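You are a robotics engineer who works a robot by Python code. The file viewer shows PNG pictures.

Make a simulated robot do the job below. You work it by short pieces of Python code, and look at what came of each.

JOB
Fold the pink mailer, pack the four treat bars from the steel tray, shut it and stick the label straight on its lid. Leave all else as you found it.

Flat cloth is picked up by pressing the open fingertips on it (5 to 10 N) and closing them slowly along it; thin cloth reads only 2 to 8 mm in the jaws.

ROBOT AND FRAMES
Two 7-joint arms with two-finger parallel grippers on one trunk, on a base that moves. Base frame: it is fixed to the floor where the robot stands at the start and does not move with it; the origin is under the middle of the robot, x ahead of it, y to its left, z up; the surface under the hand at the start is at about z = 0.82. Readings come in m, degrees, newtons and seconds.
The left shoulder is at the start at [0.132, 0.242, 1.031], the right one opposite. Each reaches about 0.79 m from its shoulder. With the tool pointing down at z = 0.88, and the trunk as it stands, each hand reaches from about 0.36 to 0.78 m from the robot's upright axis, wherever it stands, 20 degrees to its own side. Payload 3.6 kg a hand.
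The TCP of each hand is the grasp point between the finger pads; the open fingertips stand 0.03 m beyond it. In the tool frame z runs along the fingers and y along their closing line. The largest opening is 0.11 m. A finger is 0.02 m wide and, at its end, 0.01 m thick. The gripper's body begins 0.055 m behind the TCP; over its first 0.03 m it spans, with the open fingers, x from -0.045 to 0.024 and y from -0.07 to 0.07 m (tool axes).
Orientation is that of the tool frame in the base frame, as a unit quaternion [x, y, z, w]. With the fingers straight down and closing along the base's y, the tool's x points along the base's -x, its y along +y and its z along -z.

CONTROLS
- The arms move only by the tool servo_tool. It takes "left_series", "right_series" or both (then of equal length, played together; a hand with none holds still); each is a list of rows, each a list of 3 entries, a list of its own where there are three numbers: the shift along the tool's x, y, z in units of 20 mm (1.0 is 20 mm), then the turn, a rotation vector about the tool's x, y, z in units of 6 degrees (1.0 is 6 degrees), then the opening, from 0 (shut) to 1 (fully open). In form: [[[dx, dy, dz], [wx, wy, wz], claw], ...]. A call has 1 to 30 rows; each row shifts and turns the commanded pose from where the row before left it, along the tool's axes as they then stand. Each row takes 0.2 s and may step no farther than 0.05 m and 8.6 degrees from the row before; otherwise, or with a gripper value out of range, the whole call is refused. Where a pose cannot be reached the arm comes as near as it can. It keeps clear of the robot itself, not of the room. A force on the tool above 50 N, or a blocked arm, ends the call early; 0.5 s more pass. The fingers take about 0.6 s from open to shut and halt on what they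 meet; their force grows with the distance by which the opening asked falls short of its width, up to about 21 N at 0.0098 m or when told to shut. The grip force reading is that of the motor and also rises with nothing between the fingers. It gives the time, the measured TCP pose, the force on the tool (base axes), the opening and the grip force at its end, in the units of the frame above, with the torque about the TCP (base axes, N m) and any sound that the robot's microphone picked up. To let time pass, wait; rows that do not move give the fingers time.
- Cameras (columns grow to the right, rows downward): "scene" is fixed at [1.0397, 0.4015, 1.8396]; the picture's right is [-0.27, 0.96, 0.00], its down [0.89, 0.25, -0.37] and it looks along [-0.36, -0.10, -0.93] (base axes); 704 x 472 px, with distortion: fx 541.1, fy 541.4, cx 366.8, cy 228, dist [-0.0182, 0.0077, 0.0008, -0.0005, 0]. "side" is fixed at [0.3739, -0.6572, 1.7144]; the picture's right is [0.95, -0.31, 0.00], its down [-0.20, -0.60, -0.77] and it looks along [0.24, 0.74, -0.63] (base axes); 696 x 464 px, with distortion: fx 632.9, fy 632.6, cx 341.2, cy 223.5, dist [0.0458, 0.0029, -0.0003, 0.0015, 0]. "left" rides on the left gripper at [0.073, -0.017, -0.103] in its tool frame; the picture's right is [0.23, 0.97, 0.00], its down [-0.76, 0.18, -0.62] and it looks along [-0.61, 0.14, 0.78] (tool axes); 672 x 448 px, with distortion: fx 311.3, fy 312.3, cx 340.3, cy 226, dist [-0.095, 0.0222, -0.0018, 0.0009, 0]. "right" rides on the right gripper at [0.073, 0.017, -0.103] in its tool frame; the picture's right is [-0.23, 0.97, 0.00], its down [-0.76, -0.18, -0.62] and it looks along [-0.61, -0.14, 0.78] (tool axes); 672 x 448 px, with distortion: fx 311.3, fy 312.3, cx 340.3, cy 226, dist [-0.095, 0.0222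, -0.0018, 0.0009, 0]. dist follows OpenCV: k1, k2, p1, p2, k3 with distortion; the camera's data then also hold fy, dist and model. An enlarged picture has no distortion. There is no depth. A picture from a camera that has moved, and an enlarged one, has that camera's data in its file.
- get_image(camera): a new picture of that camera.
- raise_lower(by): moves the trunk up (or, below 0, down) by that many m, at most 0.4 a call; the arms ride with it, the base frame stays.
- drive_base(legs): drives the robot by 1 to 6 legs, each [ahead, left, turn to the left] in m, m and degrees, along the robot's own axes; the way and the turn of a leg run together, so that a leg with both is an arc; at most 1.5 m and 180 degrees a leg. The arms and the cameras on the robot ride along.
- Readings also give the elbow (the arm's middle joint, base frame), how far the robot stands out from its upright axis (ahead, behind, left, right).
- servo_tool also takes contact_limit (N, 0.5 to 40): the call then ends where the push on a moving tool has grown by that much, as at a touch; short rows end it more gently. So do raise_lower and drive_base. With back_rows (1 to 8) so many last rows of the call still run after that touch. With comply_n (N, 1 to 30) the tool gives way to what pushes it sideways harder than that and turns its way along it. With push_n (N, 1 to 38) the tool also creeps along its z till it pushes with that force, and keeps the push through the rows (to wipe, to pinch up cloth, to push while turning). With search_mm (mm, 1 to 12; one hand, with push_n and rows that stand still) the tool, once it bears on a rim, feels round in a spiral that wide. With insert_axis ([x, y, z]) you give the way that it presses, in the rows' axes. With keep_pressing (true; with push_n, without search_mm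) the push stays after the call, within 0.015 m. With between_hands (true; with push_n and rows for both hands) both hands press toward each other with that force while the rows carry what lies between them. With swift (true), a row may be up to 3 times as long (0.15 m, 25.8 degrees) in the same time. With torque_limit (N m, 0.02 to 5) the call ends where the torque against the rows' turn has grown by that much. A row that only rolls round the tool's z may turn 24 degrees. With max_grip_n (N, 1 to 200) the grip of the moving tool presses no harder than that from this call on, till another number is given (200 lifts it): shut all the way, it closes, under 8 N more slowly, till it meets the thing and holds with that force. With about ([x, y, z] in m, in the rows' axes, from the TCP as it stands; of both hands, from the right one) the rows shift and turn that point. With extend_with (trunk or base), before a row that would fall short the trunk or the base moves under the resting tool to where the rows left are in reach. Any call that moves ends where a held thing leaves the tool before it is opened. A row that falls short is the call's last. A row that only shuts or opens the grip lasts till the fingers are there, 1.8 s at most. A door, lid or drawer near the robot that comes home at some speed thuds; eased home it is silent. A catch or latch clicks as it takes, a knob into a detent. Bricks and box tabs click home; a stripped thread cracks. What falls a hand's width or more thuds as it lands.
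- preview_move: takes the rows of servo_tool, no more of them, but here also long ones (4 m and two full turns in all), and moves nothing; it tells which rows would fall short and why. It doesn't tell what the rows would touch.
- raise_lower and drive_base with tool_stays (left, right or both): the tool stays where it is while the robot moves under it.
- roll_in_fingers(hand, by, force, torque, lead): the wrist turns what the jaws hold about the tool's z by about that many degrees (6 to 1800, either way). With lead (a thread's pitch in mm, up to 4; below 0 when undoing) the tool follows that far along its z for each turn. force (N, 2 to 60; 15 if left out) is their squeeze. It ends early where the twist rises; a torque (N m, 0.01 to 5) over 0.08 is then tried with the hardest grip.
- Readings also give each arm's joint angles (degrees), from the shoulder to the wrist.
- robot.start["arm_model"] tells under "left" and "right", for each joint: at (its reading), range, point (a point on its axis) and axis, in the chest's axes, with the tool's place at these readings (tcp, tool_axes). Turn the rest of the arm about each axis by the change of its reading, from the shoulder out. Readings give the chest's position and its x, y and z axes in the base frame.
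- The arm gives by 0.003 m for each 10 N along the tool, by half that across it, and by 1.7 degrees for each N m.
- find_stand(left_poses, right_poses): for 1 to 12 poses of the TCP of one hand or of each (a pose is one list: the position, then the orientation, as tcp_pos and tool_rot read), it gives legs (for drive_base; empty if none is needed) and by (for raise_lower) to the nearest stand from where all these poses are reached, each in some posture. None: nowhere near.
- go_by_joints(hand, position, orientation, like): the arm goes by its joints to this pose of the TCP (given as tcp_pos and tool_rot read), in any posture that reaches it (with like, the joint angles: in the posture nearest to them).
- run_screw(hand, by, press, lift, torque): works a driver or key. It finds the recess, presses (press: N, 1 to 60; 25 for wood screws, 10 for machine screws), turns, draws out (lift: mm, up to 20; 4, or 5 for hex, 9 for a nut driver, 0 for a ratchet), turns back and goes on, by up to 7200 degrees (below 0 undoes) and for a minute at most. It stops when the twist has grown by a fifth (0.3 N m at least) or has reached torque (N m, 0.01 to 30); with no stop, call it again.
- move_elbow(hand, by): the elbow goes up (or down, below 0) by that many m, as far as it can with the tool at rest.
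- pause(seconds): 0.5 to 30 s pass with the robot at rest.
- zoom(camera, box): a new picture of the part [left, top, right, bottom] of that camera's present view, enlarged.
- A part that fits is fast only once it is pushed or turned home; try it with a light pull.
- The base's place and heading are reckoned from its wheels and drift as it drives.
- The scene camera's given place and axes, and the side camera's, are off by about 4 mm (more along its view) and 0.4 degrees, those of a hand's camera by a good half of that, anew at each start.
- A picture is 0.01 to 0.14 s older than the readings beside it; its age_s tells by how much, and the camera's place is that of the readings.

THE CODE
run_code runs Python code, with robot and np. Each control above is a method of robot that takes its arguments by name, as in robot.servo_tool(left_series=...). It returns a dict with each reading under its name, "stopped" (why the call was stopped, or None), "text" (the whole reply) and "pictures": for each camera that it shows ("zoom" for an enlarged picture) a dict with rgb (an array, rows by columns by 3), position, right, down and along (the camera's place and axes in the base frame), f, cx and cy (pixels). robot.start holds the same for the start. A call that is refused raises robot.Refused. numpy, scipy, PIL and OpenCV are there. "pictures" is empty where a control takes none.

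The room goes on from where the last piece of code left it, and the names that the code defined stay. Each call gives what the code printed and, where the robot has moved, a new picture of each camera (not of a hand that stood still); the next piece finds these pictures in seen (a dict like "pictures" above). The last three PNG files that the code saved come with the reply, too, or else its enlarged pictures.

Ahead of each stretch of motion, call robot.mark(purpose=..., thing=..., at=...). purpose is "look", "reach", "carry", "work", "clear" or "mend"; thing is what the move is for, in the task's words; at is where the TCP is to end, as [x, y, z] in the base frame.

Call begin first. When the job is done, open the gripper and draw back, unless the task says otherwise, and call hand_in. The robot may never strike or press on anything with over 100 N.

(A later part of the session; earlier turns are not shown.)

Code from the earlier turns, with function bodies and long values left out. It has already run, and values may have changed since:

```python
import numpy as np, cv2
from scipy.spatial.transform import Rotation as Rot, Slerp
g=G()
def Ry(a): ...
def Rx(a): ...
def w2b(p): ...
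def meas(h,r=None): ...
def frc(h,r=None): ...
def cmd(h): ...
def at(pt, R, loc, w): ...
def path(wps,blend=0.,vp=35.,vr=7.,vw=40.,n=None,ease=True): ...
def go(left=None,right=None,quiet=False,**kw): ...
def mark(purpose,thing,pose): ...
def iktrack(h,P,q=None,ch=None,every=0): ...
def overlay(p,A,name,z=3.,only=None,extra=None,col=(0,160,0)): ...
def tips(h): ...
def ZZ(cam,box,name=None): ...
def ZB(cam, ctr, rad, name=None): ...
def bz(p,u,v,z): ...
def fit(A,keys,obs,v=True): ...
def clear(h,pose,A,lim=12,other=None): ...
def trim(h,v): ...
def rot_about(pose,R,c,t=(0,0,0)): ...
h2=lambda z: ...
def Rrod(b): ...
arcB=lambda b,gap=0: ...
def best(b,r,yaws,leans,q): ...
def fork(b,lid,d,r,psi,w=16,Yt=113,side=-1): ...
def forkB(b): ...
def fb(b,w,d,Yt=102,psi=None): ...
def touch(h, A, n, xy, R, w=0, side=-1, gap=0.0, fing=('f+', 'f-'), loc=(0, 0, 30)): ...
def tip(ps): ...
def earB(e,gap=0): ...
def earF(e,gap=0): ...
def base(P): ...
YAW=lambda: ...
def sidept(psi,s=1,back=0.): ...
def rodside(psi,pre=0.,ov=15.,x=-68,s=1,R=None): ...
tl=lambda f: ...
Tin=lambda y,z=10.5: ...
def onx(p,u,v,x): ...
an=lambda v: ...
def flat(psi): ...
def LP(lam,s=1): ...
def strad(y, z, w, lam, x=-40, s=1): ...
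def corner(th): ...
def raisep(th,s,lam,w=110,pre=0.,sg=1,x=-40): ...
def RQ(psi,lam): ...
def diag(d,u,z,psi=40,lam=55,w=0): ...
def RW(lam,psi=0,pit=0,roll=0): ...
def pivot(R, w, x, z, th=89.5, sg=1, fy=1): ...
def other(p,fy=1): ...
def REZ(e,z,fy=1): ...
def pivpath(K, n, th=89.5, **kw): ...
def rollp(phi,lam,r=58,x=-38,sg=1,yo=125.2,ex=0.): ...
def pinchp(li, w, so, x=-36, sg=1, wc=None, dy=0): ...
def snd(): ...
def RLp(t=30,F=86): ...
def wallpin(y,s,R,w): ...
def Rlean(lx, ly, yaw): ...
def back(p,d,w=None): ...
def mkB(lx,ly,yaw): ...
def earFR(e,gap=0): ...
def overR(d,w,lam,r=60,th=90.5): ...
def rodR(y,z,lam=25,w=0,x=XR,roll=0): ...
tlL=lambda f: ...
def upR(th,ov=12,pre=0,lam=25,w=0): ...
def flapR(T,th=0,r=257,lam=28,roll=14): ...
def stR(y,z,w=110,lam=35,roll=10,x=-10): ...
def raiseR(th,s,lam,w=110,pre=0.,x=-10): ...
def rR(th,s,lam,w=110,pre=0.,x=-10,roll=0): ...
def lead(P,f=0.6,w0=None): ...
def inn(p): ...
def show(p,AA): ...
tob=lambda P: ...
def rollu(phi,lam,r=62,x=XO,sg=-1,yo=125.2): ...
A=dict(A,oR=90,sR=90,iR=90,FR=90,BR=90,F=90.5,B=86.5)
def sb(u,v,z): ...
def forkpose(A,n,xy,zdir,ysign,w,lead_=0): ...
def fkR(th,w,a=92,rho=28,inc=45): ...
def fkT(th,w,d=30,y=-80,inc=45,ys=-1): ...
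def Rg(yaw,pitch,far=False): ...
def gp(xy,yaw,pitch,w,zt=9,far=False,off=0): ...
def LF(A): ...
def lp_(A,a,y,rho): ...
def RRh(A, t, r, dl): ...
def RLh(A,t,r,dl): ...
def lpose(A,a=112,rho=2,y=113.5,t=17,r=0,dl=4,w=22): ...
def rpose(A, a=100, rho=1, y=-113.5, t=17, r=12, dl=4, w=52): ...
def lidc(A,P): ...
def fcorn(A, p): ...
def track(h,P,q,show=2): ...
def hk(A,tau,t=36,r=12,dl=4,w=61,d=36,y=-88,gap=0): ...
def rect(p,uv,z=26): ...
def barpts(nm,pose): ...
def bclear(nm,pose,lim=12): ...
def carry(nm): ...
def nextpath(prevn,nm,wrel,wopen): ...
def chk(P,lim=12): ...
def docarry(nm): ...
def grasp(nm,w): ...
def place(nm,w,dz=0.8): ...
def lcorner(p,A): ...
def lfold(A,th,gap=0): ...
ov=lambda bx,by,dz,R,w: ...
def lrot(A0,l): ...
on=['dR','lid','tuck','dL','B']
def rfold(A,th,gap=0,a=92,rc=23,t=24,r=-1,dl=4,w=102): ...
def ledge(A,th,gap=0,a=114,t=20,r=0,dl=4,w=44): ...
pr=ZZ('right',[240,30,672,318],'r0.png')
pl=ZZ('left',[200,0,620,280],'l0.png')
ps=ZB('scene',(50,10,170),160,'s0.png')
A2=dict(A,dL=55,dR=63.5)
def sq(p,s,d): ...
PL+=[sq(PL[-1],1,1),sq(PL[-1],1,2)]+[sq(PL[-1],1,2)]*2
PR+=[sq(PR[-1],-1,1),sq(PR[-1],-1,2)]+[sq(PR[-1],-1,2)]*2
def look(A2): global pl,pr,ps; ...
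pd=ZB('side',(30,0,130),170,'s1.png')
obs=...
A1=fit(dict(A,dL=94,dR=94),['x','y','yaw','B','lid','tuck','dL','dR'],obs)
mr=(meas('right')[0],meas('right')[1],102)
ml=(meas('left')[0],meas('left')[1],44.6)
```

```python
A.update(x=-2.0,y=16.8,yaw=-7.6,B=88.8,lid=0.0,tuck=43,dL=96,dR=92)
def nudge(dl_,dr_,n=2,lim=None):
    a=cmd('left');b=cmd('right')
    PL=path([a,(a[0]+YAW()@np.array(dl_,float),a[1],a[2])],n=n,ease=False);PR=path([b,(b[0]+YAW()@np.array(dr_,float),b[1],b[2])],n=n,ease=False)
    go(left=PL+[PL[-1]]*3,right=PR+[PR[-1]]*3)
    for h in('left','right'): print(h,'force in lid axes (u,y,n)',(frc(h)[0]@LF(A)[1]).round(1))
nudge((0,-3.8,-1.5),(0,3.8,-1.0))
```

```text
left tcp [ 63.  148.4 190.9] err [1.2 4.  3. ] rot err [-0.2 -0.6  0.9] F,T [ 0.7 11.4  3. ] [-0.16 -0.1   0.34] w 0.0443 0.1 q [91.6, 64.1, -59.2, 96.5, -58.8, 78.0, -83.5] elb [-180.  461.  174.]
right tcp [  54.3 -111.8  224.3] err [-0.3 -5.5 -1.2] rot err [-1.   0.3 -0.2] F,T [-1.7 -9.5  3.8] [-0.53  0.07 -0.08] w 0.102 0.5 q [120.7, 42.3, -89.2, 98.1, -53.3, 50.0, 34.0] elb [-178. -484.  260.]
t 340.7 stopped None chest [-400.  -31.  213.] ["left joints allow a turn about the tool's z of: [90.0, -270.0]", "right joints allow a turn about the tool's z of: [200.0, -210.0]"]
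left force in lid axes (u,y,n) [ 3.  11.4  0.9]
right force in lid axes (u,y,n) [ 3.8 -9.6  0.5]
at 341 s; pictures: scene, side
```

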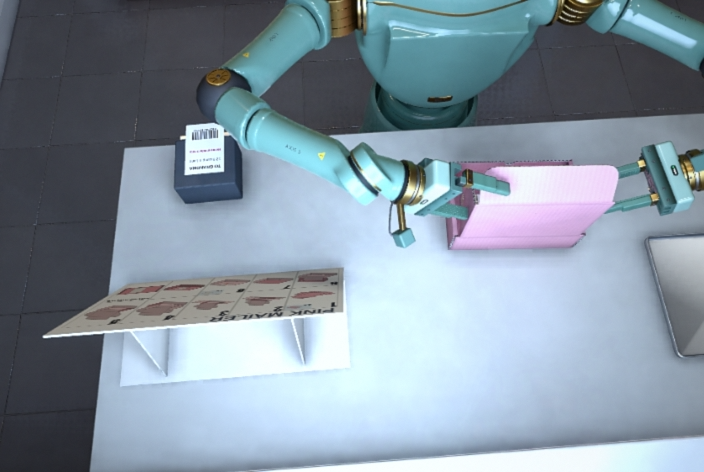

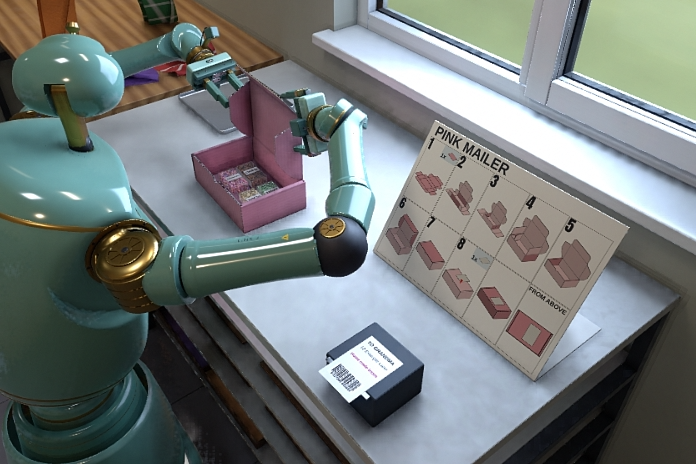

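```python
HG=LF(A)[0].copy()
def hrot(p,ang_,c=None): return rot_about(p,YAW()@Ry(-ang_)@YAW().T,HG if c is None else c)
a=cmd('left');b=cmd('right')
a2=(a[0]+YAW()@[0,-2.2,-0.5],a[1],a[2]);b2=(b[0]+YAW()@[0,2.2,-0.3],b[1],b[2])
angs=[0,1.5,4.5,8,12,16,20,24,28,31,32,32,32]
PL=[hrot(a2,t) for t in angs];PR=[hrot(b2,t) for t in angs]
iktrack('left',PL);iktrack('right',PR)
mark('work','lid of the mailer',PR[-1]);go(left=PL,right=PR,contact_limit=20)
A2=dict(A,lid=32,dL=96,dR=94)
for h in('left','right'): print(h,'force in lid axes (u,y,n)',(frc(h)[0]@LF(A2)[1]).round(1))
look(A2)
```

```text
left ik worst 0.0 min margin 27.2 q [  73.   78.  -52.  117.  -45.   53. -114.] elbow [-251.  499.  171.]
right ik worst 0.0 min margin 16.0 q [ 133.   51. -107.  128.  -86.   13.   60.] elbow [-223. -516.  290.]
left tcp [ 10.  153.9 154.9] err [2.3 4.5 3.3] rot err [-0.5 -0.6  0.9] F,T [-0.  13.4  4.9] [-0.34 -0.11  0.31] w 0.0448 1.4 q [72.8, 79.5, -52.8, 117.0, -42.9, 51.7, -115.5] elb [-254.  503.  176.]
right tcp [-21.6 -99.7 197.7] err [ 1.1 -5.9  0.2] rot err [-0.9  0.1 -1.3] F,T [ -2.1 -13.5   4.4] [-0.61 -0.12 -0.52] w 0.1022 0.8 q [136.2, 50.9, -110.6, 128.6, -89.1, 12.5, 64.6] elb [-228. -519.  303.]
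t 344.9 stopped None chest [-401.  -32.  216.] ["left joints allow a turn about the tool's z of: [60.0, -290.0]", "right joints allow a turn about the tool's z of: [270.0, -230.0]"]
left force in lid axes (u,y,n) [ 5.1 13.3 -1. ]
right force in lid axes (u,y,n) [  3.9 -13.7  -2. ]
at 345 s; pictures: scene, right, left, side, o1.png, o2.png, o3.png
```

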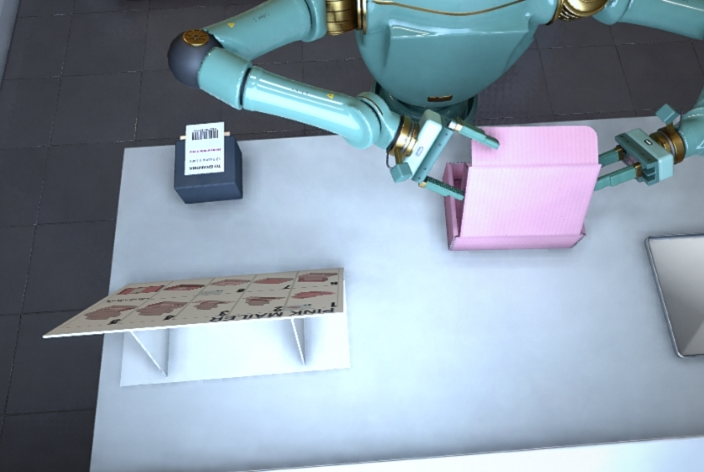

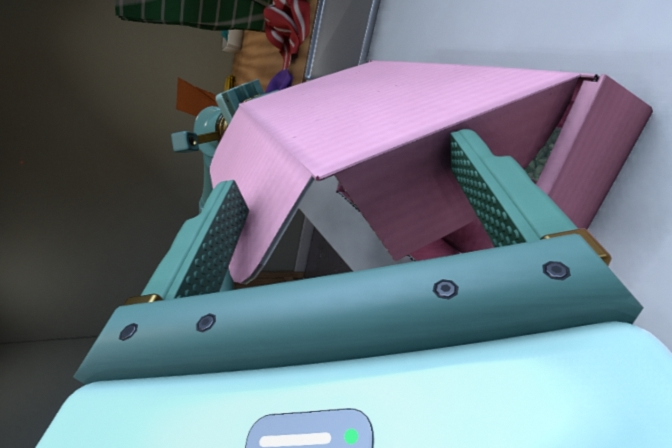

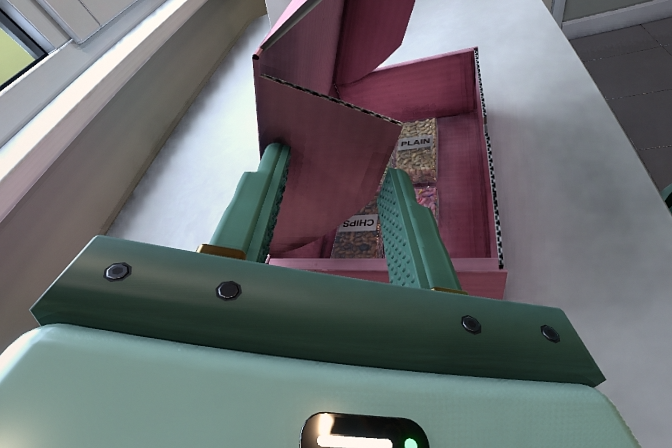

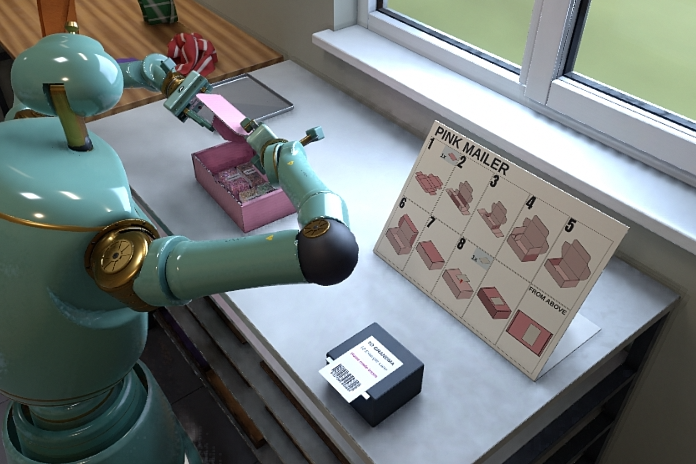

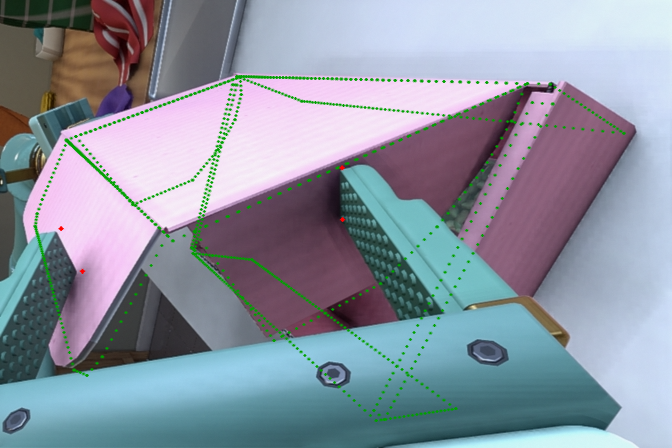

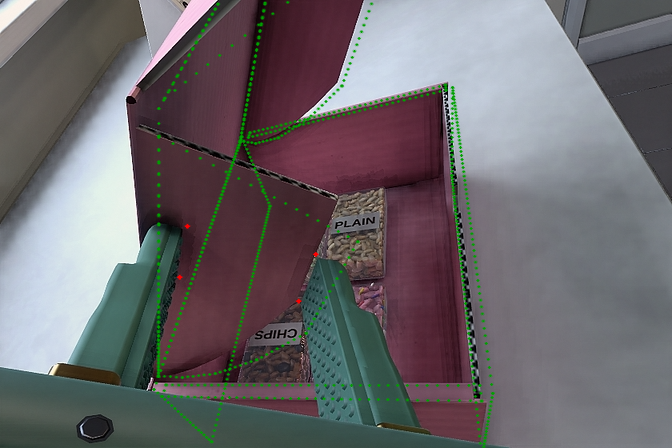

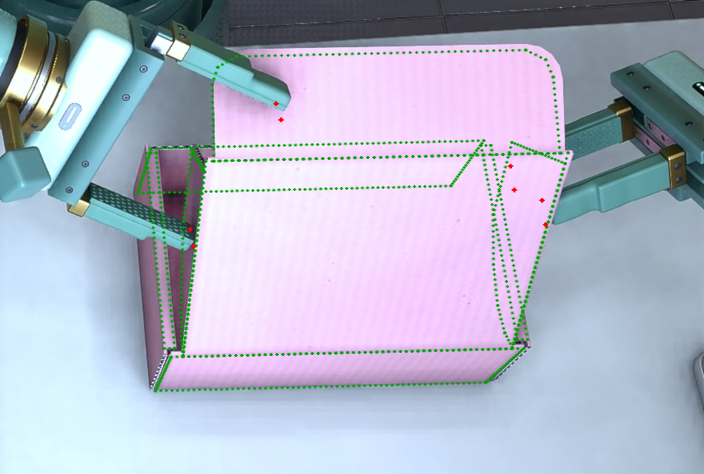

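```python
A.update(lid=32,dL=100,dR=96)
cR=cmd('right');cL=cmd('left');o,Rl=LF(A)
print('cmd corners',fcorn(A,cR).tolist());print('meas corners',fcorn(A,(meas('right')[0],meas('right')[1],102.2)).tolist())
print('rel',np.degrees(Rot.from_matrix(cR[1]@RRh(A,24,-1,4).T).as_rotvec()).round(1))
PIV=fcorn(A,cR)[2];DEF=fcorn(A,(meas('right')[0],meas('right')[1],102.2))[2]-PIV;print('pivot',PIV,'defl',DEF)
Rcorr=Rl.T@cR[1]@RRh(A,24,-1,4).T@Rl
def rp(lam,w,r,dl,t=24,off=(0,0,0)):
    A_=dict(A,lid=lam);Rl=LF(A_)[1];R=Rl@Rcorr@Rl.T@RRh(A_,t,r,dl)
    s=-1 if (Rl[:,0]@R[:,1])>0 else 1
    return at(lp_(A_,*(PIV+np.array(off))),R,(10,s*(w/2+1.5),30),w)
def tuckang(c):  # tuck angle for a contact point (a,y,rho) on its outer face
    d=np.hypot(c[0]-153.7,c[2]);return round(float(np.degrees(np.arctan2(c[2],c[0]-153.7)+np.arcsin(1.5/d))),1),round(float(d),1)
for t,dle,re,we in((24,-24,11,65),(24,-14,11,64),(27,-20,11,66),(21,-10,12,63)):
    print('== t',t,'dl',dle)
    S_=np.linspace(0,1,12);PP=[rp(32+16*s,102+(we-102)*s,-1+(re+1)*s**0.8,4+(dle-4)*min(1,s*1.2)*0.8,24+(t-24)*s) for s in S_]
    L_=np.linspace(51,74,8);PP+=[rp(l,we,re,np.interp(l,[48,60],[4+(dle-4)*0.8,dle]),t) for l in L_]
    track('right',PP,np.array(g.last['right_joint angles']),show=4)
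    for i in(3,6,9,11,16,19):
        lam=(32+16*S_[i]) if i<12 else L_[i-12];c=fcorn(dict(A,lid=lam),PP[i])[1]+DEF;print('   lam',round(lam),'far corner',c.round(1),'tuck,d',tuckang(c))
    print('  ',clear('right',(PP[-1][0]+LF(dict(A,lid=74))[1]@DEF,PP[-1][1],we),dict(A,lid=74,dR=90,dL=90,tuck=104),12))
```

```text
cmd corners [[186.0, -64.2, 0.1], [185.9, -63.2, 20.1], [90.0, -106.7, 1.8], [90.0, -105.8, 21.7]]
meas corners [[184.1, -69.1, -2.1], [184.0, -68.0, 17.9], [89.1, -114.1, -0.0], [89.0, -113.0, 19.9]]
rel [-0.8 -1.1  1.1]
pivot [  90.  -106.7    1.8] defl [-0.9 -7.4 -1.8]
== t 24 dl -24
  worst 0.0 maxstep 11.7 margin 4.9 min elbowZ 220 end [ 113.   55. -102.  139. -140.   26.   32.] [-226. -531.  220.]
      [ 134.   50. -109.  128.  -85.   12.   60.] [-224. -515.  297.]
      [ 127.   52. -103.  128.  -78.   19.   32.] [-222. -521.  271.]
      [122.  53. -99. 127. -74.  27.  10.] [-220. -523.  258.]
      [ 123.   53. -102.  129.  -82.   25.    6.] [-223. -525.  257.]
      [ 125.   53. -108.  135. -111.   21.   22.] [-225. -526.  260.]
   lam 36 far corner [173.9 -77.6  29.7] tuck,d (58.2, 35.9)
   lam 41 far corner [163.1 -86.3  36.6] tuck,d (77.9, 37.8)
   lam 45 far corner [152.4 -95.5  40.3] tuck,d (94.0, 40.3)
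   lam 48 far corner [145.4 -98.7  40.2] tuck,d (103.8, 41.0)
   lam 64 far corner [ 145.4 -102.6   41.5] tuck,d (103.3, 42.3)
   lam 74 far corner [ 145.4 -102.6   41.5] tuck,d (103.3, 42.3)
   {'f+:lid': 0.6, 'f+:oR': 7.2, 'f+:sR': 7.0, 'f+:iR': 8.6, 'f+:dR': 0.6, 'f-:F': 2.5, 'f-:tuck': 0.3, 'f-:oR': 11.2, 'f-:sR': 8.1, 'f-:iR': 8.1}
== t 24 dl -14
  worst 0.0 maxstep 10.2 margin 4.0 min elbowZ 156 end [  91.   57.  -87.  140. -154.   25.   38.] [-243. -537.  156.]
      [ 134.   50. -109.  128.  -85.   12.   60.] [-224. -515.  297.]
      [ 133.   51. -111.  130.  -88.   11.   49.] [-226. -519.  290.]
      [ 130.   53. -110.  131.  -86.   12.   32.] [-227. -523.  278.]
      [ 126.   54. -110.  133. -110.   11.   43.] [-229. -528.  265.]
      [ 110.   56.  -99.  138. -140.   20.   47.] [-232. -536.  213.]
   lam 36 far corner [173.7 -76.5  28. ] tuck,d (57.0, 34.4)
   lam 41 far corner [162.7 -83.4  33.8] tuck,d (77.5, 35.0)
   lam 45 far corner [151.8 -90.7  37.2] tuck,d (95.2, 37.2)
   lam 48 far corner [144.6 -93.8  37.4] tuck,d (105.9, 38.5)
   lam 64 far corner [144.6 -96.1  38.6] tuck,d (105.4, 39.7)
   lam 74 far corner [144.6 -96.1  38.6] tuck,d (105.4, 39.7)
   {'f+:lid': 0.6, 'f+:oR': 6.2, 'f+:sR': 5.9, 'f+:iR': 6.2, 'f+:dR': 0.6, 'f-:F': 6.0, 'f-:tuck': -1.5, 'f-:sR': 10.5, 'f-:iR': 10.5}
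== t 27 dl -20
  worst 0.0 maxstep 9.3 margin 2.5 min elbowZ 187 end [ 102.   55.  -94.  142. -156.   32.   40.] [-228. -532.  187.]
      [ 134.   50. -109.  128.  -85.   12.   60.] [-224. -515.  297.]
      [ 131.   51. -108.  129.  -84.   15.   42.] [-224. -518.  287.]
      [ 130.   52. -107.  130.  -83.   19.   26.] [-224. -520.  281.]
      [ 131.   52. -112.  133. -103.   16.   35.] [-226. -521.  284.]
      [ 120.   54. -106.  138. -137.   24.   45.] [-224. -528.  245.]
   lam 36 far corner [173.6 -75.8  29.1] tuck,d (58.1, 35.3)
   lam 41 far corner [162.6 -82.6  35.9] tuck,d (78.4, 37.0)
   lam 45 far corner [151.8 -90.3  40.1] tuck,d (94.9, 40.1)
   lam 48 far corner [144.8 -93.   40.1] tuck,d (104.6, 41.1)
   lam 64 far corner [144.8 -96.3  41.8] tuck,d (104.0, 42.7)
   lam 74 far corner [144.8 -96.3  41.8] tuck,d (104.0, 42.7)
   {'f+:lid': 0.6, 'f+:oR': 6.9, 'f+:sR': 6.5, 'f+:iR': 7.5, 'f+:dR': 0.6, 'f-:F': 2.3, 'f-:tuck': -0.4, 'f-:sR': 9.4, 'f-:iR': 9.4}
== t 21 dl -10
  worst 0.1 maxstep 11.3 margin 6.0 min elbowZ 140 end [  85.   58.  -83.  138. -150.   18.   34.] [-252. -539.  140.]
      [ 134.   50. -109.  128.  -85.   12.   60.] [-224. -515.  297.]
      [ 134.   52. -113.  131.  -94.    7.   56.] [-228. -520.  292.]
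      [ 130.   53. -113.  131.  -85.    6.   33.] [-230. -525.  278.]
      [ 120.   56. -107.  133. -109.    8.   39.] [-232. -534.  244.]
      [ 102.   58.  -94.  137. -137.   15.   42.] [-239. -540.  188.]
   lam 36 far corner [173.9 -77.4  27.8] tuck,d (56.5, 34.4)
   lam 41 far corner [162.8 -84.7  33.3] tuck,d (77.2, 34.5)
   lam 45 far corner [151.8 -92.1  36.4] tuck,d (95.3, 36.4)
   lam 48 far corner [144.5 -95.5  36.7] tuck,d (106.3, 37.8)
   lam 64 far corner [144.4 -97.2  37.5] tuck,d (106.2, 38.6)
   lam 74 far corner [144.4 -97.2  37.5] tuck,d (106.2, 38.6)
   {'f+:lid': 0.6, 'f+:oR': 6.1, 'f+:sR': 5.5, 'f+:iR': 5.6, 'f+:dR': 0.6, 'f-:F': 7.1, 'f-:tuck': -1.5, 'f-:oR': 11.2, 'f-:sR': 9.7, 'f-:iR': 9.7}
at 345 s; pictures: none, as the robot has not moved
```

```python
sL_=-1 if (LF(A)[1][:,2]@cL[1][:,1])>0 else 1
LOC=np.array([10,sL_*(44/2+11),30.]);LPIV=lidc(A,cL[0]+cL[1]@LOC);print('left pivot cmd',LPIV,'meas',lidc(A,meas('left')[0]+meas('left')[1]@LOC))
cL0=cL
def lpp(lam,roll,yo,off=(0,0,0)):
    R=YAW()@Ry(-(roll-32))@YAW().T@cL0[1]@Rx(sL_*yo)
    return at(lp_(dict(A,lid=lam),*(LPIV+np.array(off))),R,LOC,44)
for yo in(0,13):
    p=lpp(32,32,yo);print(yo,lidc(A,[p[0]+p[1]@[10,sy*28,30] for sy in(1,-1)]).tolist())
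N_=10;S_=np.arange(1,N_+1)/N_
PR=[rp(32+16*s,102+(65-102)*s,-1+12*s**0.8,4-19*min(1,s*1.2),24+1*s) for s in S_]
PL=[lpp(32+16*s,32-12*s**1.5,13*min(1,s*2.0)) for s in S_]
track('right',PR,np.array(g.last['right_joint angles']),show=0);track('left',PL,np.array(g.last['left_joint angles']),show=0)
print(clear('left',PL[-1],dict(A,lid=48,dL=89,tuck=104),15))
print(tuckang(fcorn(dict(A,lid=48),PR[-1])[1]+DEF),fcorn(dict(A,lid=48),PR[-1])[1]+DEF)
```

```text
left pivot cmd [111.7 104.3   1.8] meas [114.  109.6  -1.9]
0 [[110.4, 98.7, 62.5], [111.6, 103.8, 6.8]]
13 [[115.1, 111.6, 62.3], [112.0, 104.9, 6.8]]
  worst 0.0 maxstep 9.5 margin 13.4 min elbowZ 267 end [ 127.   53. -107.  131.  -86.   18.   19.] [-226. -525.  269.]
  worst 0.0 maxstep 5.5 margin 29.1 min elbowZ 172 end [  81.   74.  -57.  109.  -55.   78. -109.] [-228.  488.  172.]
{'f+:tuck': 4.5, 'f+:dL': 2.1, 'f-:lid': -1.3, 'f-:dL': -1.4}
(104.6, 40.3) [145.  -95.3  39.4]
at 345 s; pictures: none, as the robot has not moved
```

```python
PL=[lpp(32+16*s,32-12*s**1.5,16*min(1,s*2.0)) for s in S_]
PRl=lead(PR,0.4)
mark('work','tuck of the mailer lid',PR[-1]);go(left=PL+[PL[-1]]*2,right=PRl+[PR[-1]]*2,contact_limit=20)
A2=dict(A,lid=48,dL=89,dR=89,tuck=104)
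for h in('left','right'): print(h,'force in lid axes (u,y,n)',(frc(h)[0]@LF(A2)[1]).round(1))
look(A2)
```

```text
left tcp [ -9.6 165.1 145.1] err [1.2 4.9 1. ] rot err [ 0.2 -0.   1. ] F,T [ 0.3 12.6 -0.8] [-0.02  0.04  0.28] w 0.0437 0.2 q [81.9, 72.5, -56.9, 107.1, -57.1, 82.9, -109.5] elb [-220.  486.  171.]
right tcp [ -42.5 -107.4  151.5] err [ 0.5 -4.5 -0.6] rot err [-0.4  0.5 -1.2] F,T [ -1.4 -13.    0.6] [-0.07  0.21 -0.5 ] w 0.0685 8.0 q [127.9, 54.0, -107.6, 131.5, -88.6, 18.6, 22.3] elb [-225. -528.  273.]
t 347.9 stopped None chest [-399.  -31.  215.] ["left joints allow a turn about the tool's z of: [60.0, -290.0]", "right joints allow a turn about the tool's z of: [310.0, -190.0]"]
left force in lid axes (u,y,n) [ 0.5 12.5  1.5]
right force in lid axes (u,y,n) [  0.2 -13.1  -0.7]
at 348 s; pictures: scene, right, left, side, o1.png, o2.png, o3.png
```

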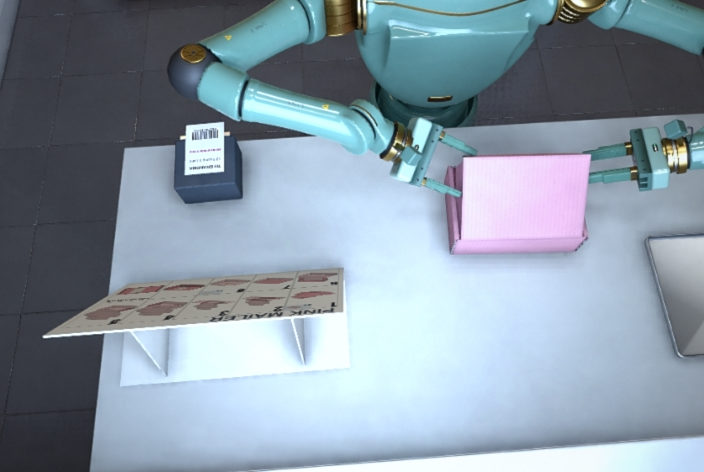

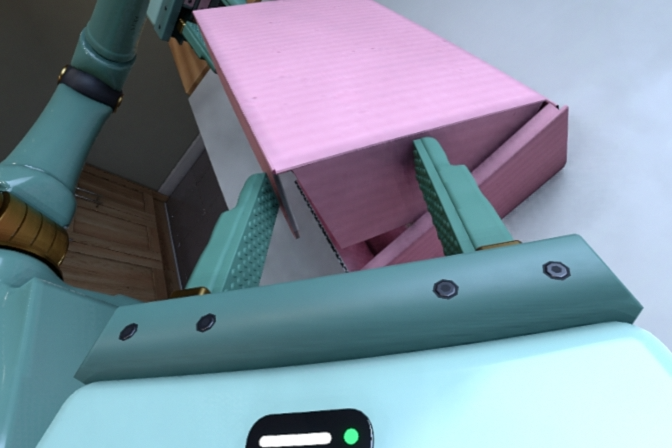

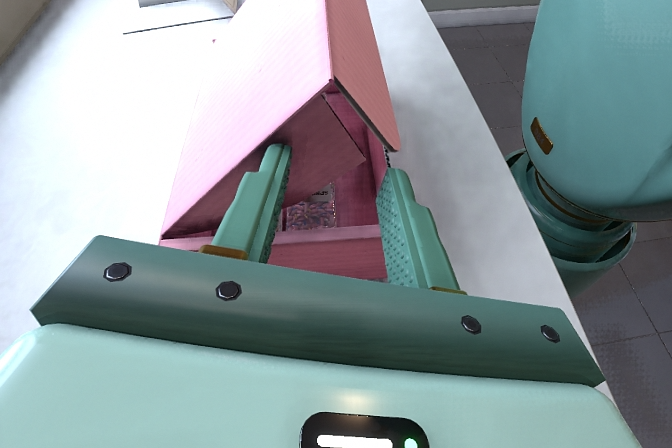

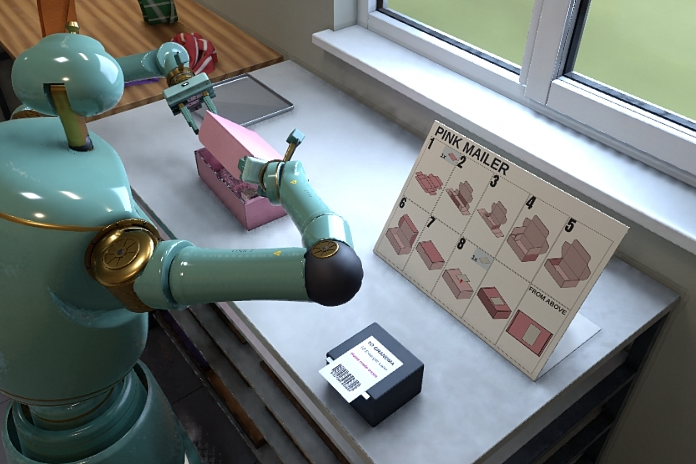

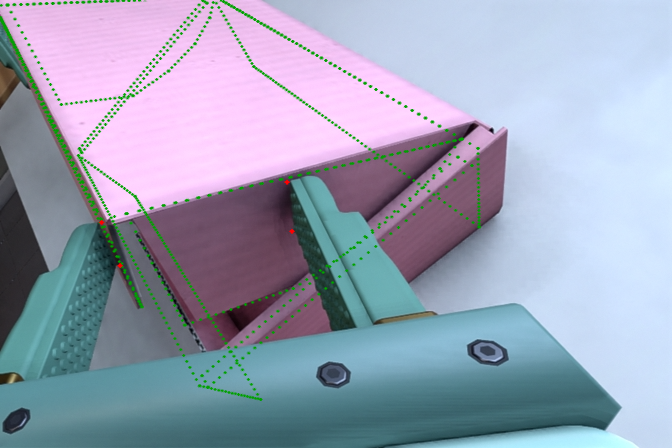

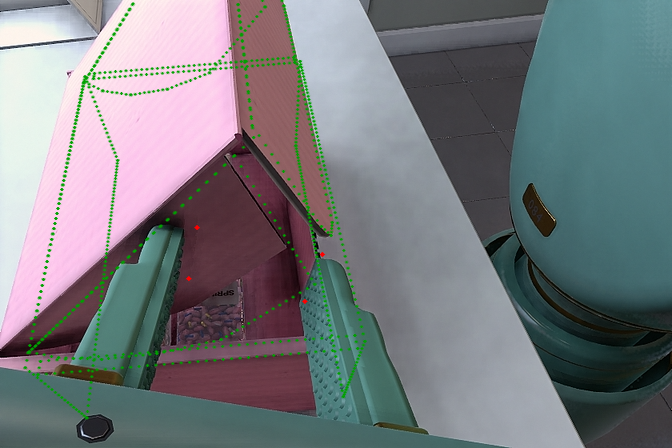

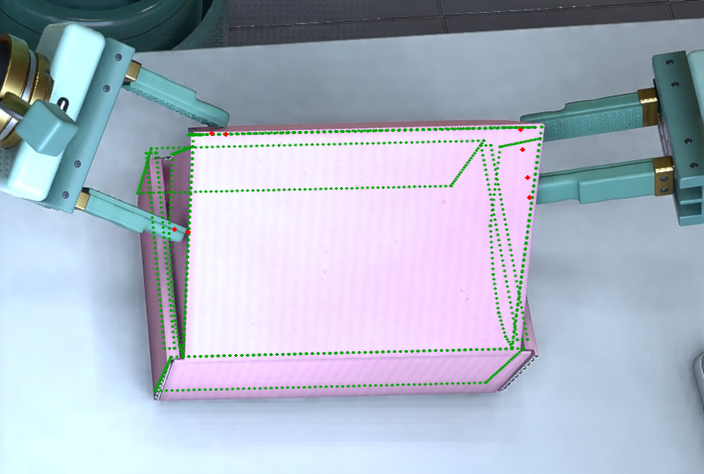

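```python
pr=ZZ('right',[220,40,610,300],'r0.png');pl=ZZ('left',[140,20,500,260],'l0.png');pd=ZB('side',(0,10,80),130,'s1.png')
```

```text
at 348 s; pictures: r0.png, l0.png, s1.png
```

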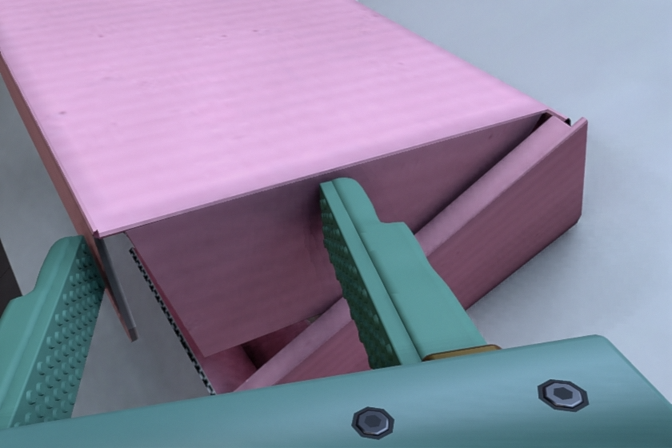

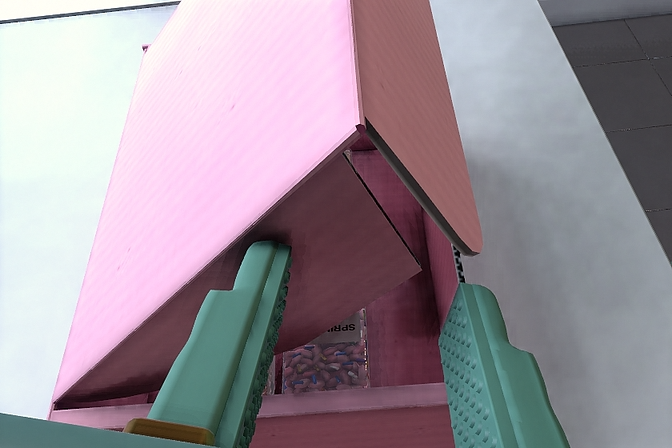

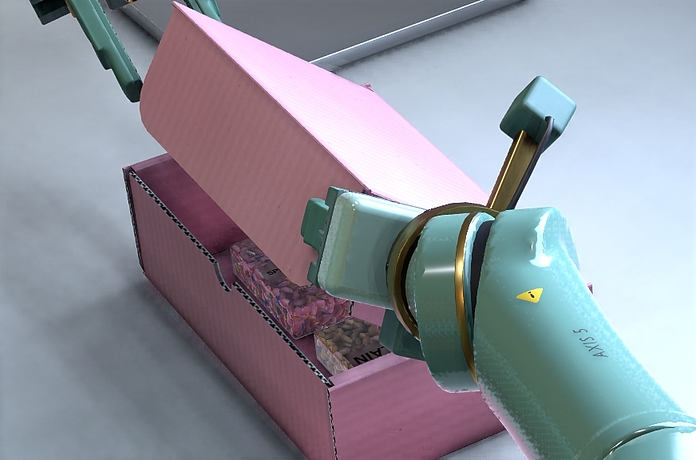

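```python
obs=[(ps,544,124,'lid',(307,112,0)),(ps,189,129,'lid',(307,-112,0)),(ps,157,399,'base',(80.5,-125.5,0)),(ps,501,391,'base',(80.5,125.5,0)),(ps,183,358,'lid',(153.3,-112,0)),(ps,537,355,'oL',(80.5,198.5,0)),(ps,152,157,'oR',(-80.5,-198.5,0)),
(pl,360,128,'lid',(307,112,1.5)),(pl,419,269,'dL',(277.5,176,0)),(pl,53,407,'lid',(153.3,112,0)),(pl,144,46,'oR',(80.5,-198.5,0)),(pl,474,252,'tuck',(366,102,1.5)),
(pr,96,234,'lid',(307,-112,0)),(pr,549,110,'lid',(153.3,-112,0)),(pr,587,120,'oR',(80.5,-198.5,0)),(pr,581,219,'base',(80.5,-125.5,0)),(pr,204,356,'dR',(277.5,-176,0)),(pr,134,338,'tuck',(366,-102,1.5)),
(pd,175,2,'lid',(307,112,0)),(pd,123,168,'oL',(-80.5,198.5,0)),(pd,329,389,'oR',(-80.5,-198.5,0)),(pd,139,271,'base',(-80.5,125.5,0)),(pd,370,86,'oL',(80.5,198.5,0))]
A1=fit(dict(A,lid=44,B=93,dL=100,dR=95,tuck=102,x=4),['x','y','yaw','B','lid','tuck','dL','dR'],obs)
o=on+['F','sL','sR','oR']
overlay(pr,A1,'o1.png',z=1.5,only=o,extra=tips('right'));overlay(pl,A1,'o2.png',z=1.5,only=o,extra=tips('left'));overlay(pd,A1,'o3.png',z=1.5,only=o)
print(fcorn(A1,(meas('right')[0],meas('right')[1],68.5)).tolist())
```

```text
{'x': 8.4, 'y': 18.0, 'yaw': -7.6, 'B': 92.7, 'lid': 45.6, 'tuck': 99.1, 'dL': 112.6, 'dR': 87.9} res mm [ 0.6  6.   5.2  7.5 -3.8  4.4 -2.4  4.3  2.9  4.1  0.8  3.4 -2.7  0.3  2.4  5.3  2.7 -1.   8.8  0.9  3.8  1.4  2.2  3.5  0.5 -3.8 -3.8  1.1 -1.5
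  1.7 -1.   5.3 -0.2  0.1  0.2 -0.7  3.   1.4  0.9  2.6  2.6  0.4  2.3  5.7 -0.3  2.2]
[[154.0, -88.3, 21.6], [150.5, -93.8, 40.6], [90.7, -115.3, 2.3], [87.2, -120.8, 21.2]]
at 348 s; pictures: o1.png, o2.png, o3.png
```

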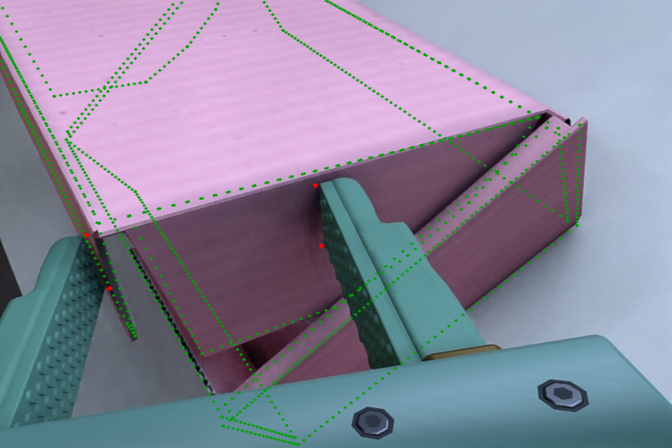

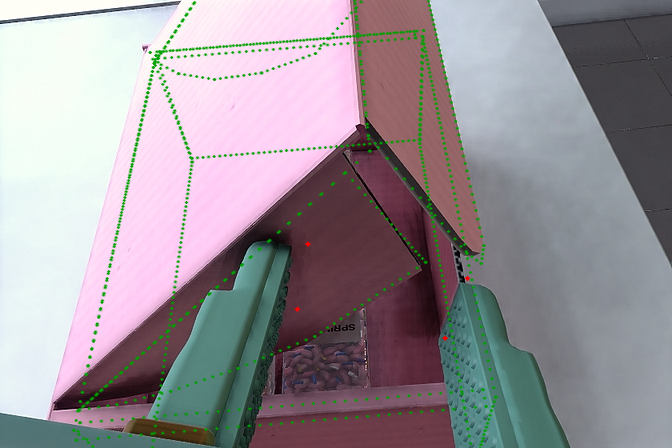

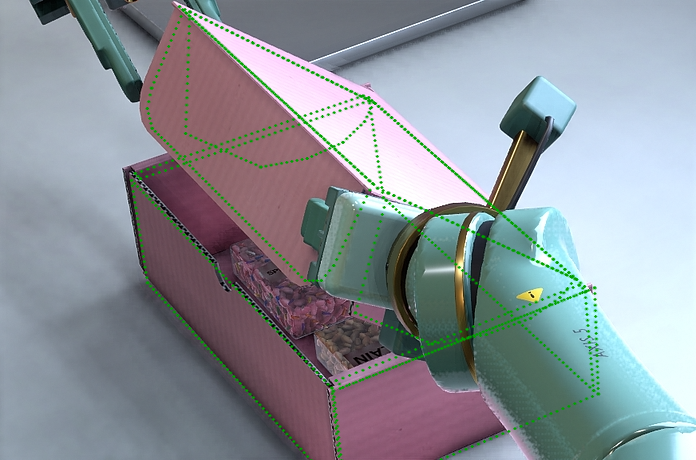

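```python
N_=6;S_=np.arange(1,N_+1)/N_;E_=np.array([.12,.32,.55,.78,.94,1.])
WS=[62,58.5,58.5,58.5,58.5,58.5]
PR=[rp(48+12*s,w,11+0.5*s,-15-4*s,25) for s,w in zip(E_,WS)]
PL=[lpp(48+12*s,20-14*s,16) for s in E_]
track('right',PR,np.array(g.last['right_joint angles']),show=0);track('left',PL,np.array(g.last['left_joint angles']),show=0)
mark('work','lid of the mailer',PR[-1]);go(left=PL+[PL[-1]]*2,right=lead(PR,0.4)+[PR[-1]]*2,contact_limit=15)
A2=dict(A,lid=60)
for h in('left','right'): print(h,'force in lid axes (u,y,n)',(frc(h)[0]@LF(A2)[1]).round(1))
pr=ZZ('right',[200,100,470,280],'r0.png');pl=ZZ('left',[260,90,500,250],'l0.png');pd=ZB('side',(-50,30,80),110,'s1.png')
```

```text
worst 0.0 maxstep 8.2 margin 8.6 min elbowZ 257 end [ 124.   54. -109.  135. -117.   18.   33.] [-227. -528.  257.]
  worst 0.0 maxstep 1.7 margin 37.0 min elbowZ 167 end [  81.   72.  -60.  106.  -56.   87. -102.] [-217.  484.  167.]
left tcp [-23.6 166.7 132.9] err [1.5 4.6 1.1] rot err [0.6 0.  0.5] F,T [ 0.3 10.1 -0.7] [ 0.08 -0.05  0.25] w 0.0438 0.0 q [83.6, 72.6, -61.4, 106.6, -55.1, 87.5, -102.1] elb [-221.  487.  169.]
right tcp [ -53.6 -109.5  127.8] err [-0.2 -5.9 -0.7] rot err [ 0.   0.6 -1.1] F,T [  0.1 -11.5   1.4] [ 0.03  0.12 -0.53] w 0.0635 10.0 q [125.3, 55.3, -108.8, 136.3, -118.2, 18.5, 35.6] elb [-229. -534.  256.]
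t 349.9 stopped None chest [-399.  -32.  214.] ["left joints allow a turn about the tool's z of: [70.0, -280.0]", "right joints allow a turn about the tool's z of: [220.0, -260.0]"]
left force in lid axes (u,y,n) [ 0.5 10.1  1.1]
right force in lid axes (u,y,n) [ -0.7 -11.4  -2. ]
at 350 s; pictures: scene, right, left, side, r0.png, l0.png, s1.png
```

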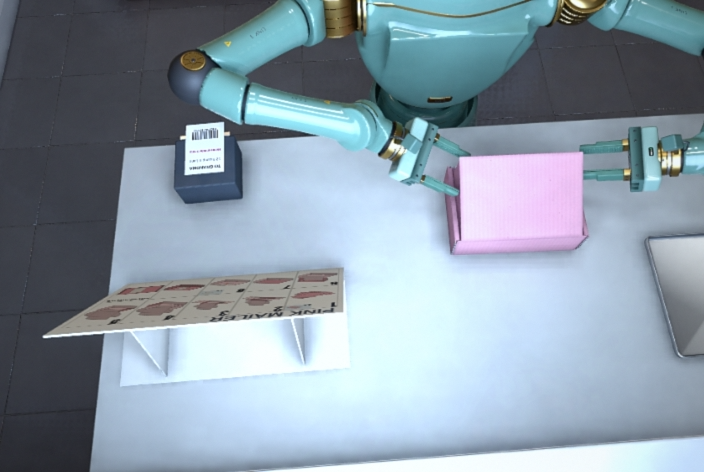

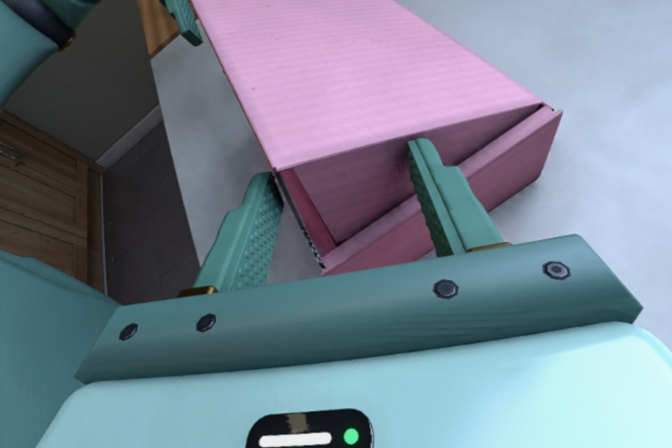

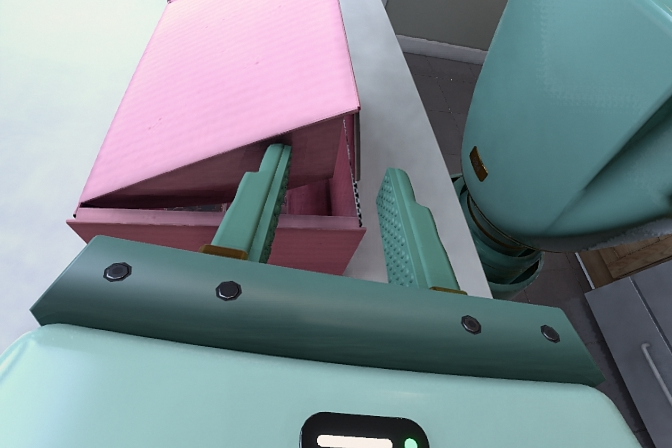

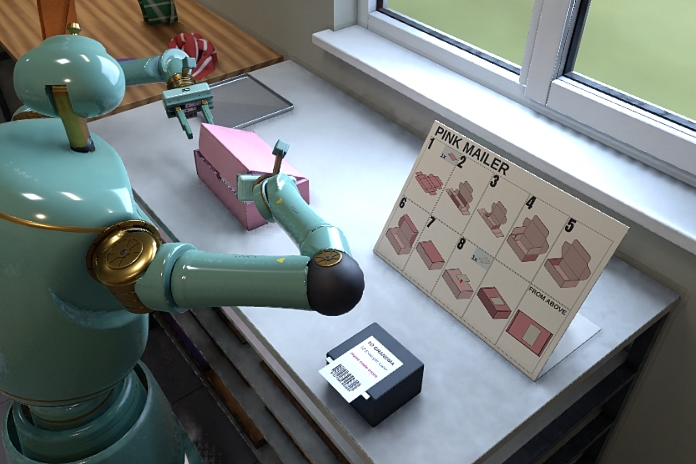

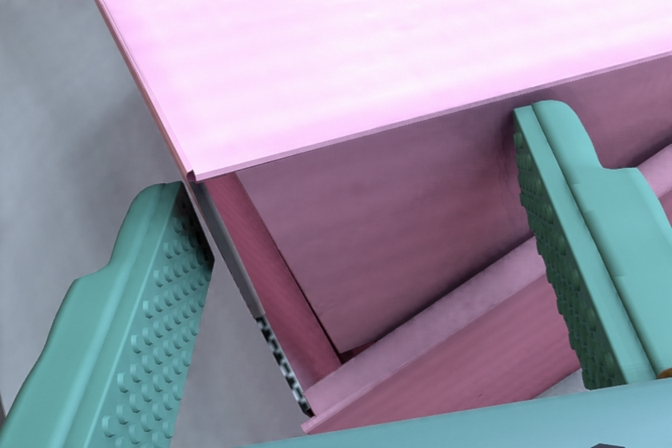

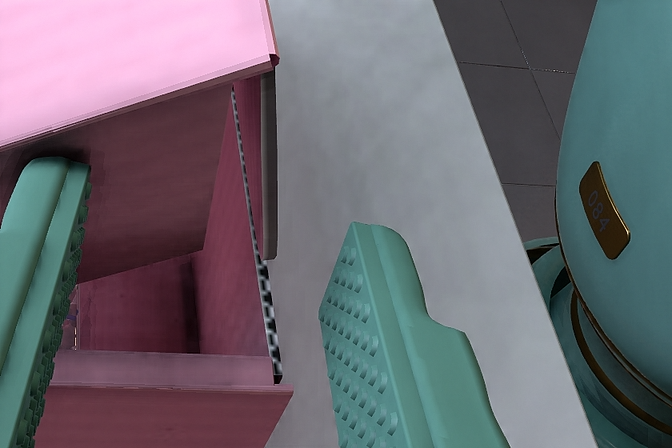

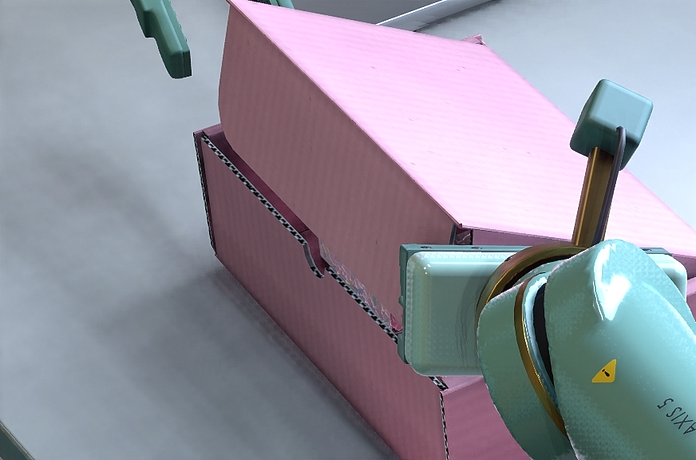

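```python
pr=ZZ('right',[265,195,370,280],'r0.png');pl=ZZ('left',[305,150,410,235],'l0.png');pd=ZZ('side',[185,135,260,195],'s1.png')
print(w2b(pr['position']).round(0),w2b(pl['position']).round(0),w2b(pd['position']).round(0))
```

```text
[ -51. -180.  234.] [ 11. 229. 238.] [ -666. -1012.   896.]
at 350 s; pictures: r0.png, l0.png, s1.png
```

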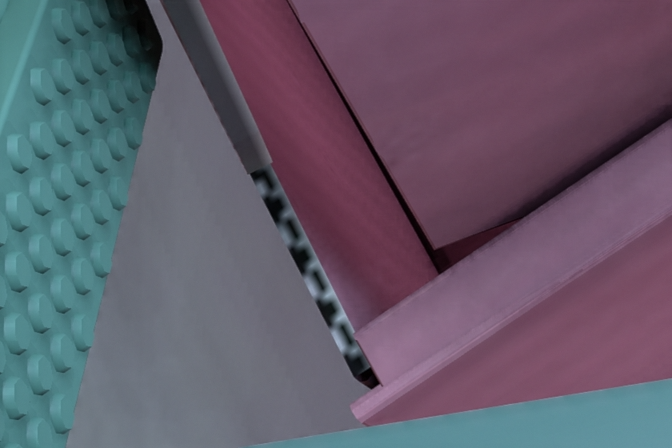

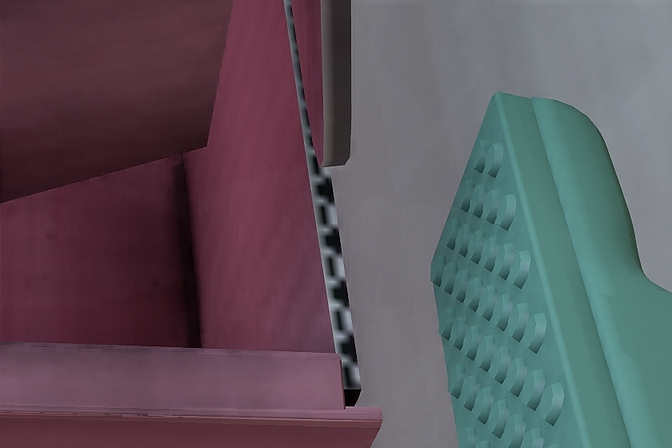

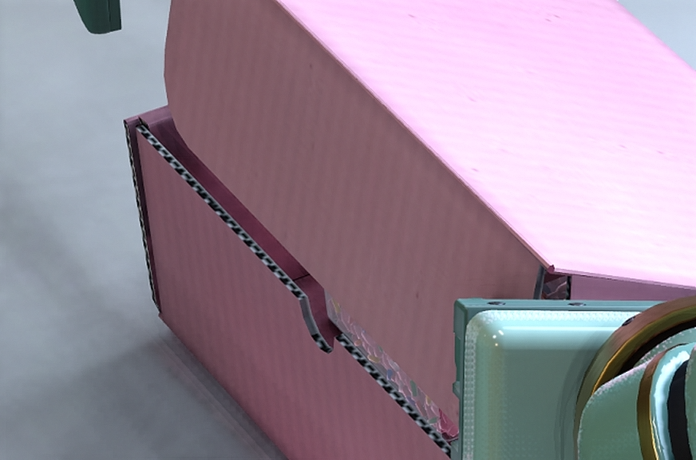

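```python
def xz(p,u,v):
    o_=w2b(p['position']);d=bz(p,u,v,76.)-o_;o_=YAW().T@(o_-[A['x'],A['y'],0]);d=YAW().T@d
    return o_[[0,2]],d[[0,2]]/-d[2]
def x_at(p,u,v,z): o_,d=xz(p,u,v);return o_[0]+d[0]*(o_[1]-z),-d[0]
res=[]
for nm,p,wall_in,wall_out,tipo,tipi in(('right',pr,[(275,175),(352,330)],[(253,178),(345,360)],[(249,172)],[(271,163)]),('left',pl,[(310,180),(335,340)],[(331,180),(356,340)],[(350,162)],[(324,166)]),('side',pd,[(180,164),(290,281)],[(176,170),(286,287)],[(200,160),(300,266)],[])):
    wi=np.mean([x_at(p,*q,76)[0] for q in wall_in]);wo=np.mean([x_at(p,*q,76)[0] for q in wall_out])
    to=np.mean([x_at(p,*q,76) for q in tipo],0)
    print(nm,'wall in',round(wi,1),'out',round(wo,1),'tip outer (proj)',to.round(2),'tip inner',[np.round(x_at(p,*q,76),2) for q in tipi]);res.append((to[0]-wi,to[1]))
M=np.array([[1,-s] for _,s in res]);sol=np.linalg.lstsq(M,np.array([d for d,_ in res]),rcond=None)[0];print('gap dx, height dz',sol.round(1),(M@sol-np.array([d for d,_ in res])).round(2))
```

```text
right wall in -63.7 out -66.1 tip outer (proj) [-66.55   0.28] tip inner [array([-63.53,   0.26])]
left wall in -68.2 out -71.0 tip outer (proj) [-73.63   0.36] tip inner [array([-70.03,   0.34])]
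side wall in -67.5 out -69.9 tip outer (proj) [-61.46  -0.56] tip inner []
gap dx, height dz [-0.4 11.6] [-0.84  0.76  0.07]
at 350 s; pictures: none, as the robot has not moved
```

```python
OR_=(0,1.5,0);OL_=(0,-1.5,0)
PR=[rp(60.3,58.5,11.5,-19,25,OR_),rp(61,55.3,11.7,-19,25,OR_),rp(61.7,52,12,-19,25,OR_),rp(62,52,12,-19,25,OR_)]
PL=[lpp(l,rl,16,OL_) for l,rl in((60.3,5.5),(61,5),(61.7,4.3),(62,4))]
go(left=PL+[PL[-1]]*2,right=PR+[PR[-1]]*2,contact_limit=15)
A2=dict(A,lid=62)
for h in('left','right'): print(h,'force in lid axes (u,y,n)',(frc(h)[0]@LF(A2)[1]).round(1))
pr=ZZ('right',[265,185,370,270],'r0.png');pl=ZZ('left',[295,140,400,225],'l0.png');pd=ZZ('side',[185,135,260,195],'s1.png')
```

```text
left tcp [-25.1 165.  129.9] err [2.  4.  0.5] rot err [ 0.3 -0.4  1. ] F,T [ 0.6 13.6 -0.5] [0.09 0.01 0.3 ] w 0.0439 0.1 q [83.1, 72.9, -61.5, 107.1, -54.6, 86.8, -100.7] elb [-219.  487.  173.]
right tcp [ -52.  -108.9  124.1] err [ 0.1 -5.4  0.5] rot err [ 0.   0.2 -1.4] F,T [ -2.5 -14.7   4.3] [ 0.05 -0.06 -0.44] w 0.0573 10.3 q [121.7, 55.7, -106.3, 136.8, -125.0, 20.0, 37.4] elb [-228. -534.  243.]
t 351.2 stopped None chest [-399.  -32.  214.] ["left joints allow a turn about the tool's z of: [70.0, -280.0]", "right joints allow a turn about the tool's z of: [220.0, -250.0]"]
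left force in lid axes (u,y,n) [ 0.8 13.6  1. ]
right force in lid axes (u,y,n) [  2.6 -14.9  -3.5]
at 351 s; pictures: scene, right, left, side, r0.png, l0.png, s1.png
```

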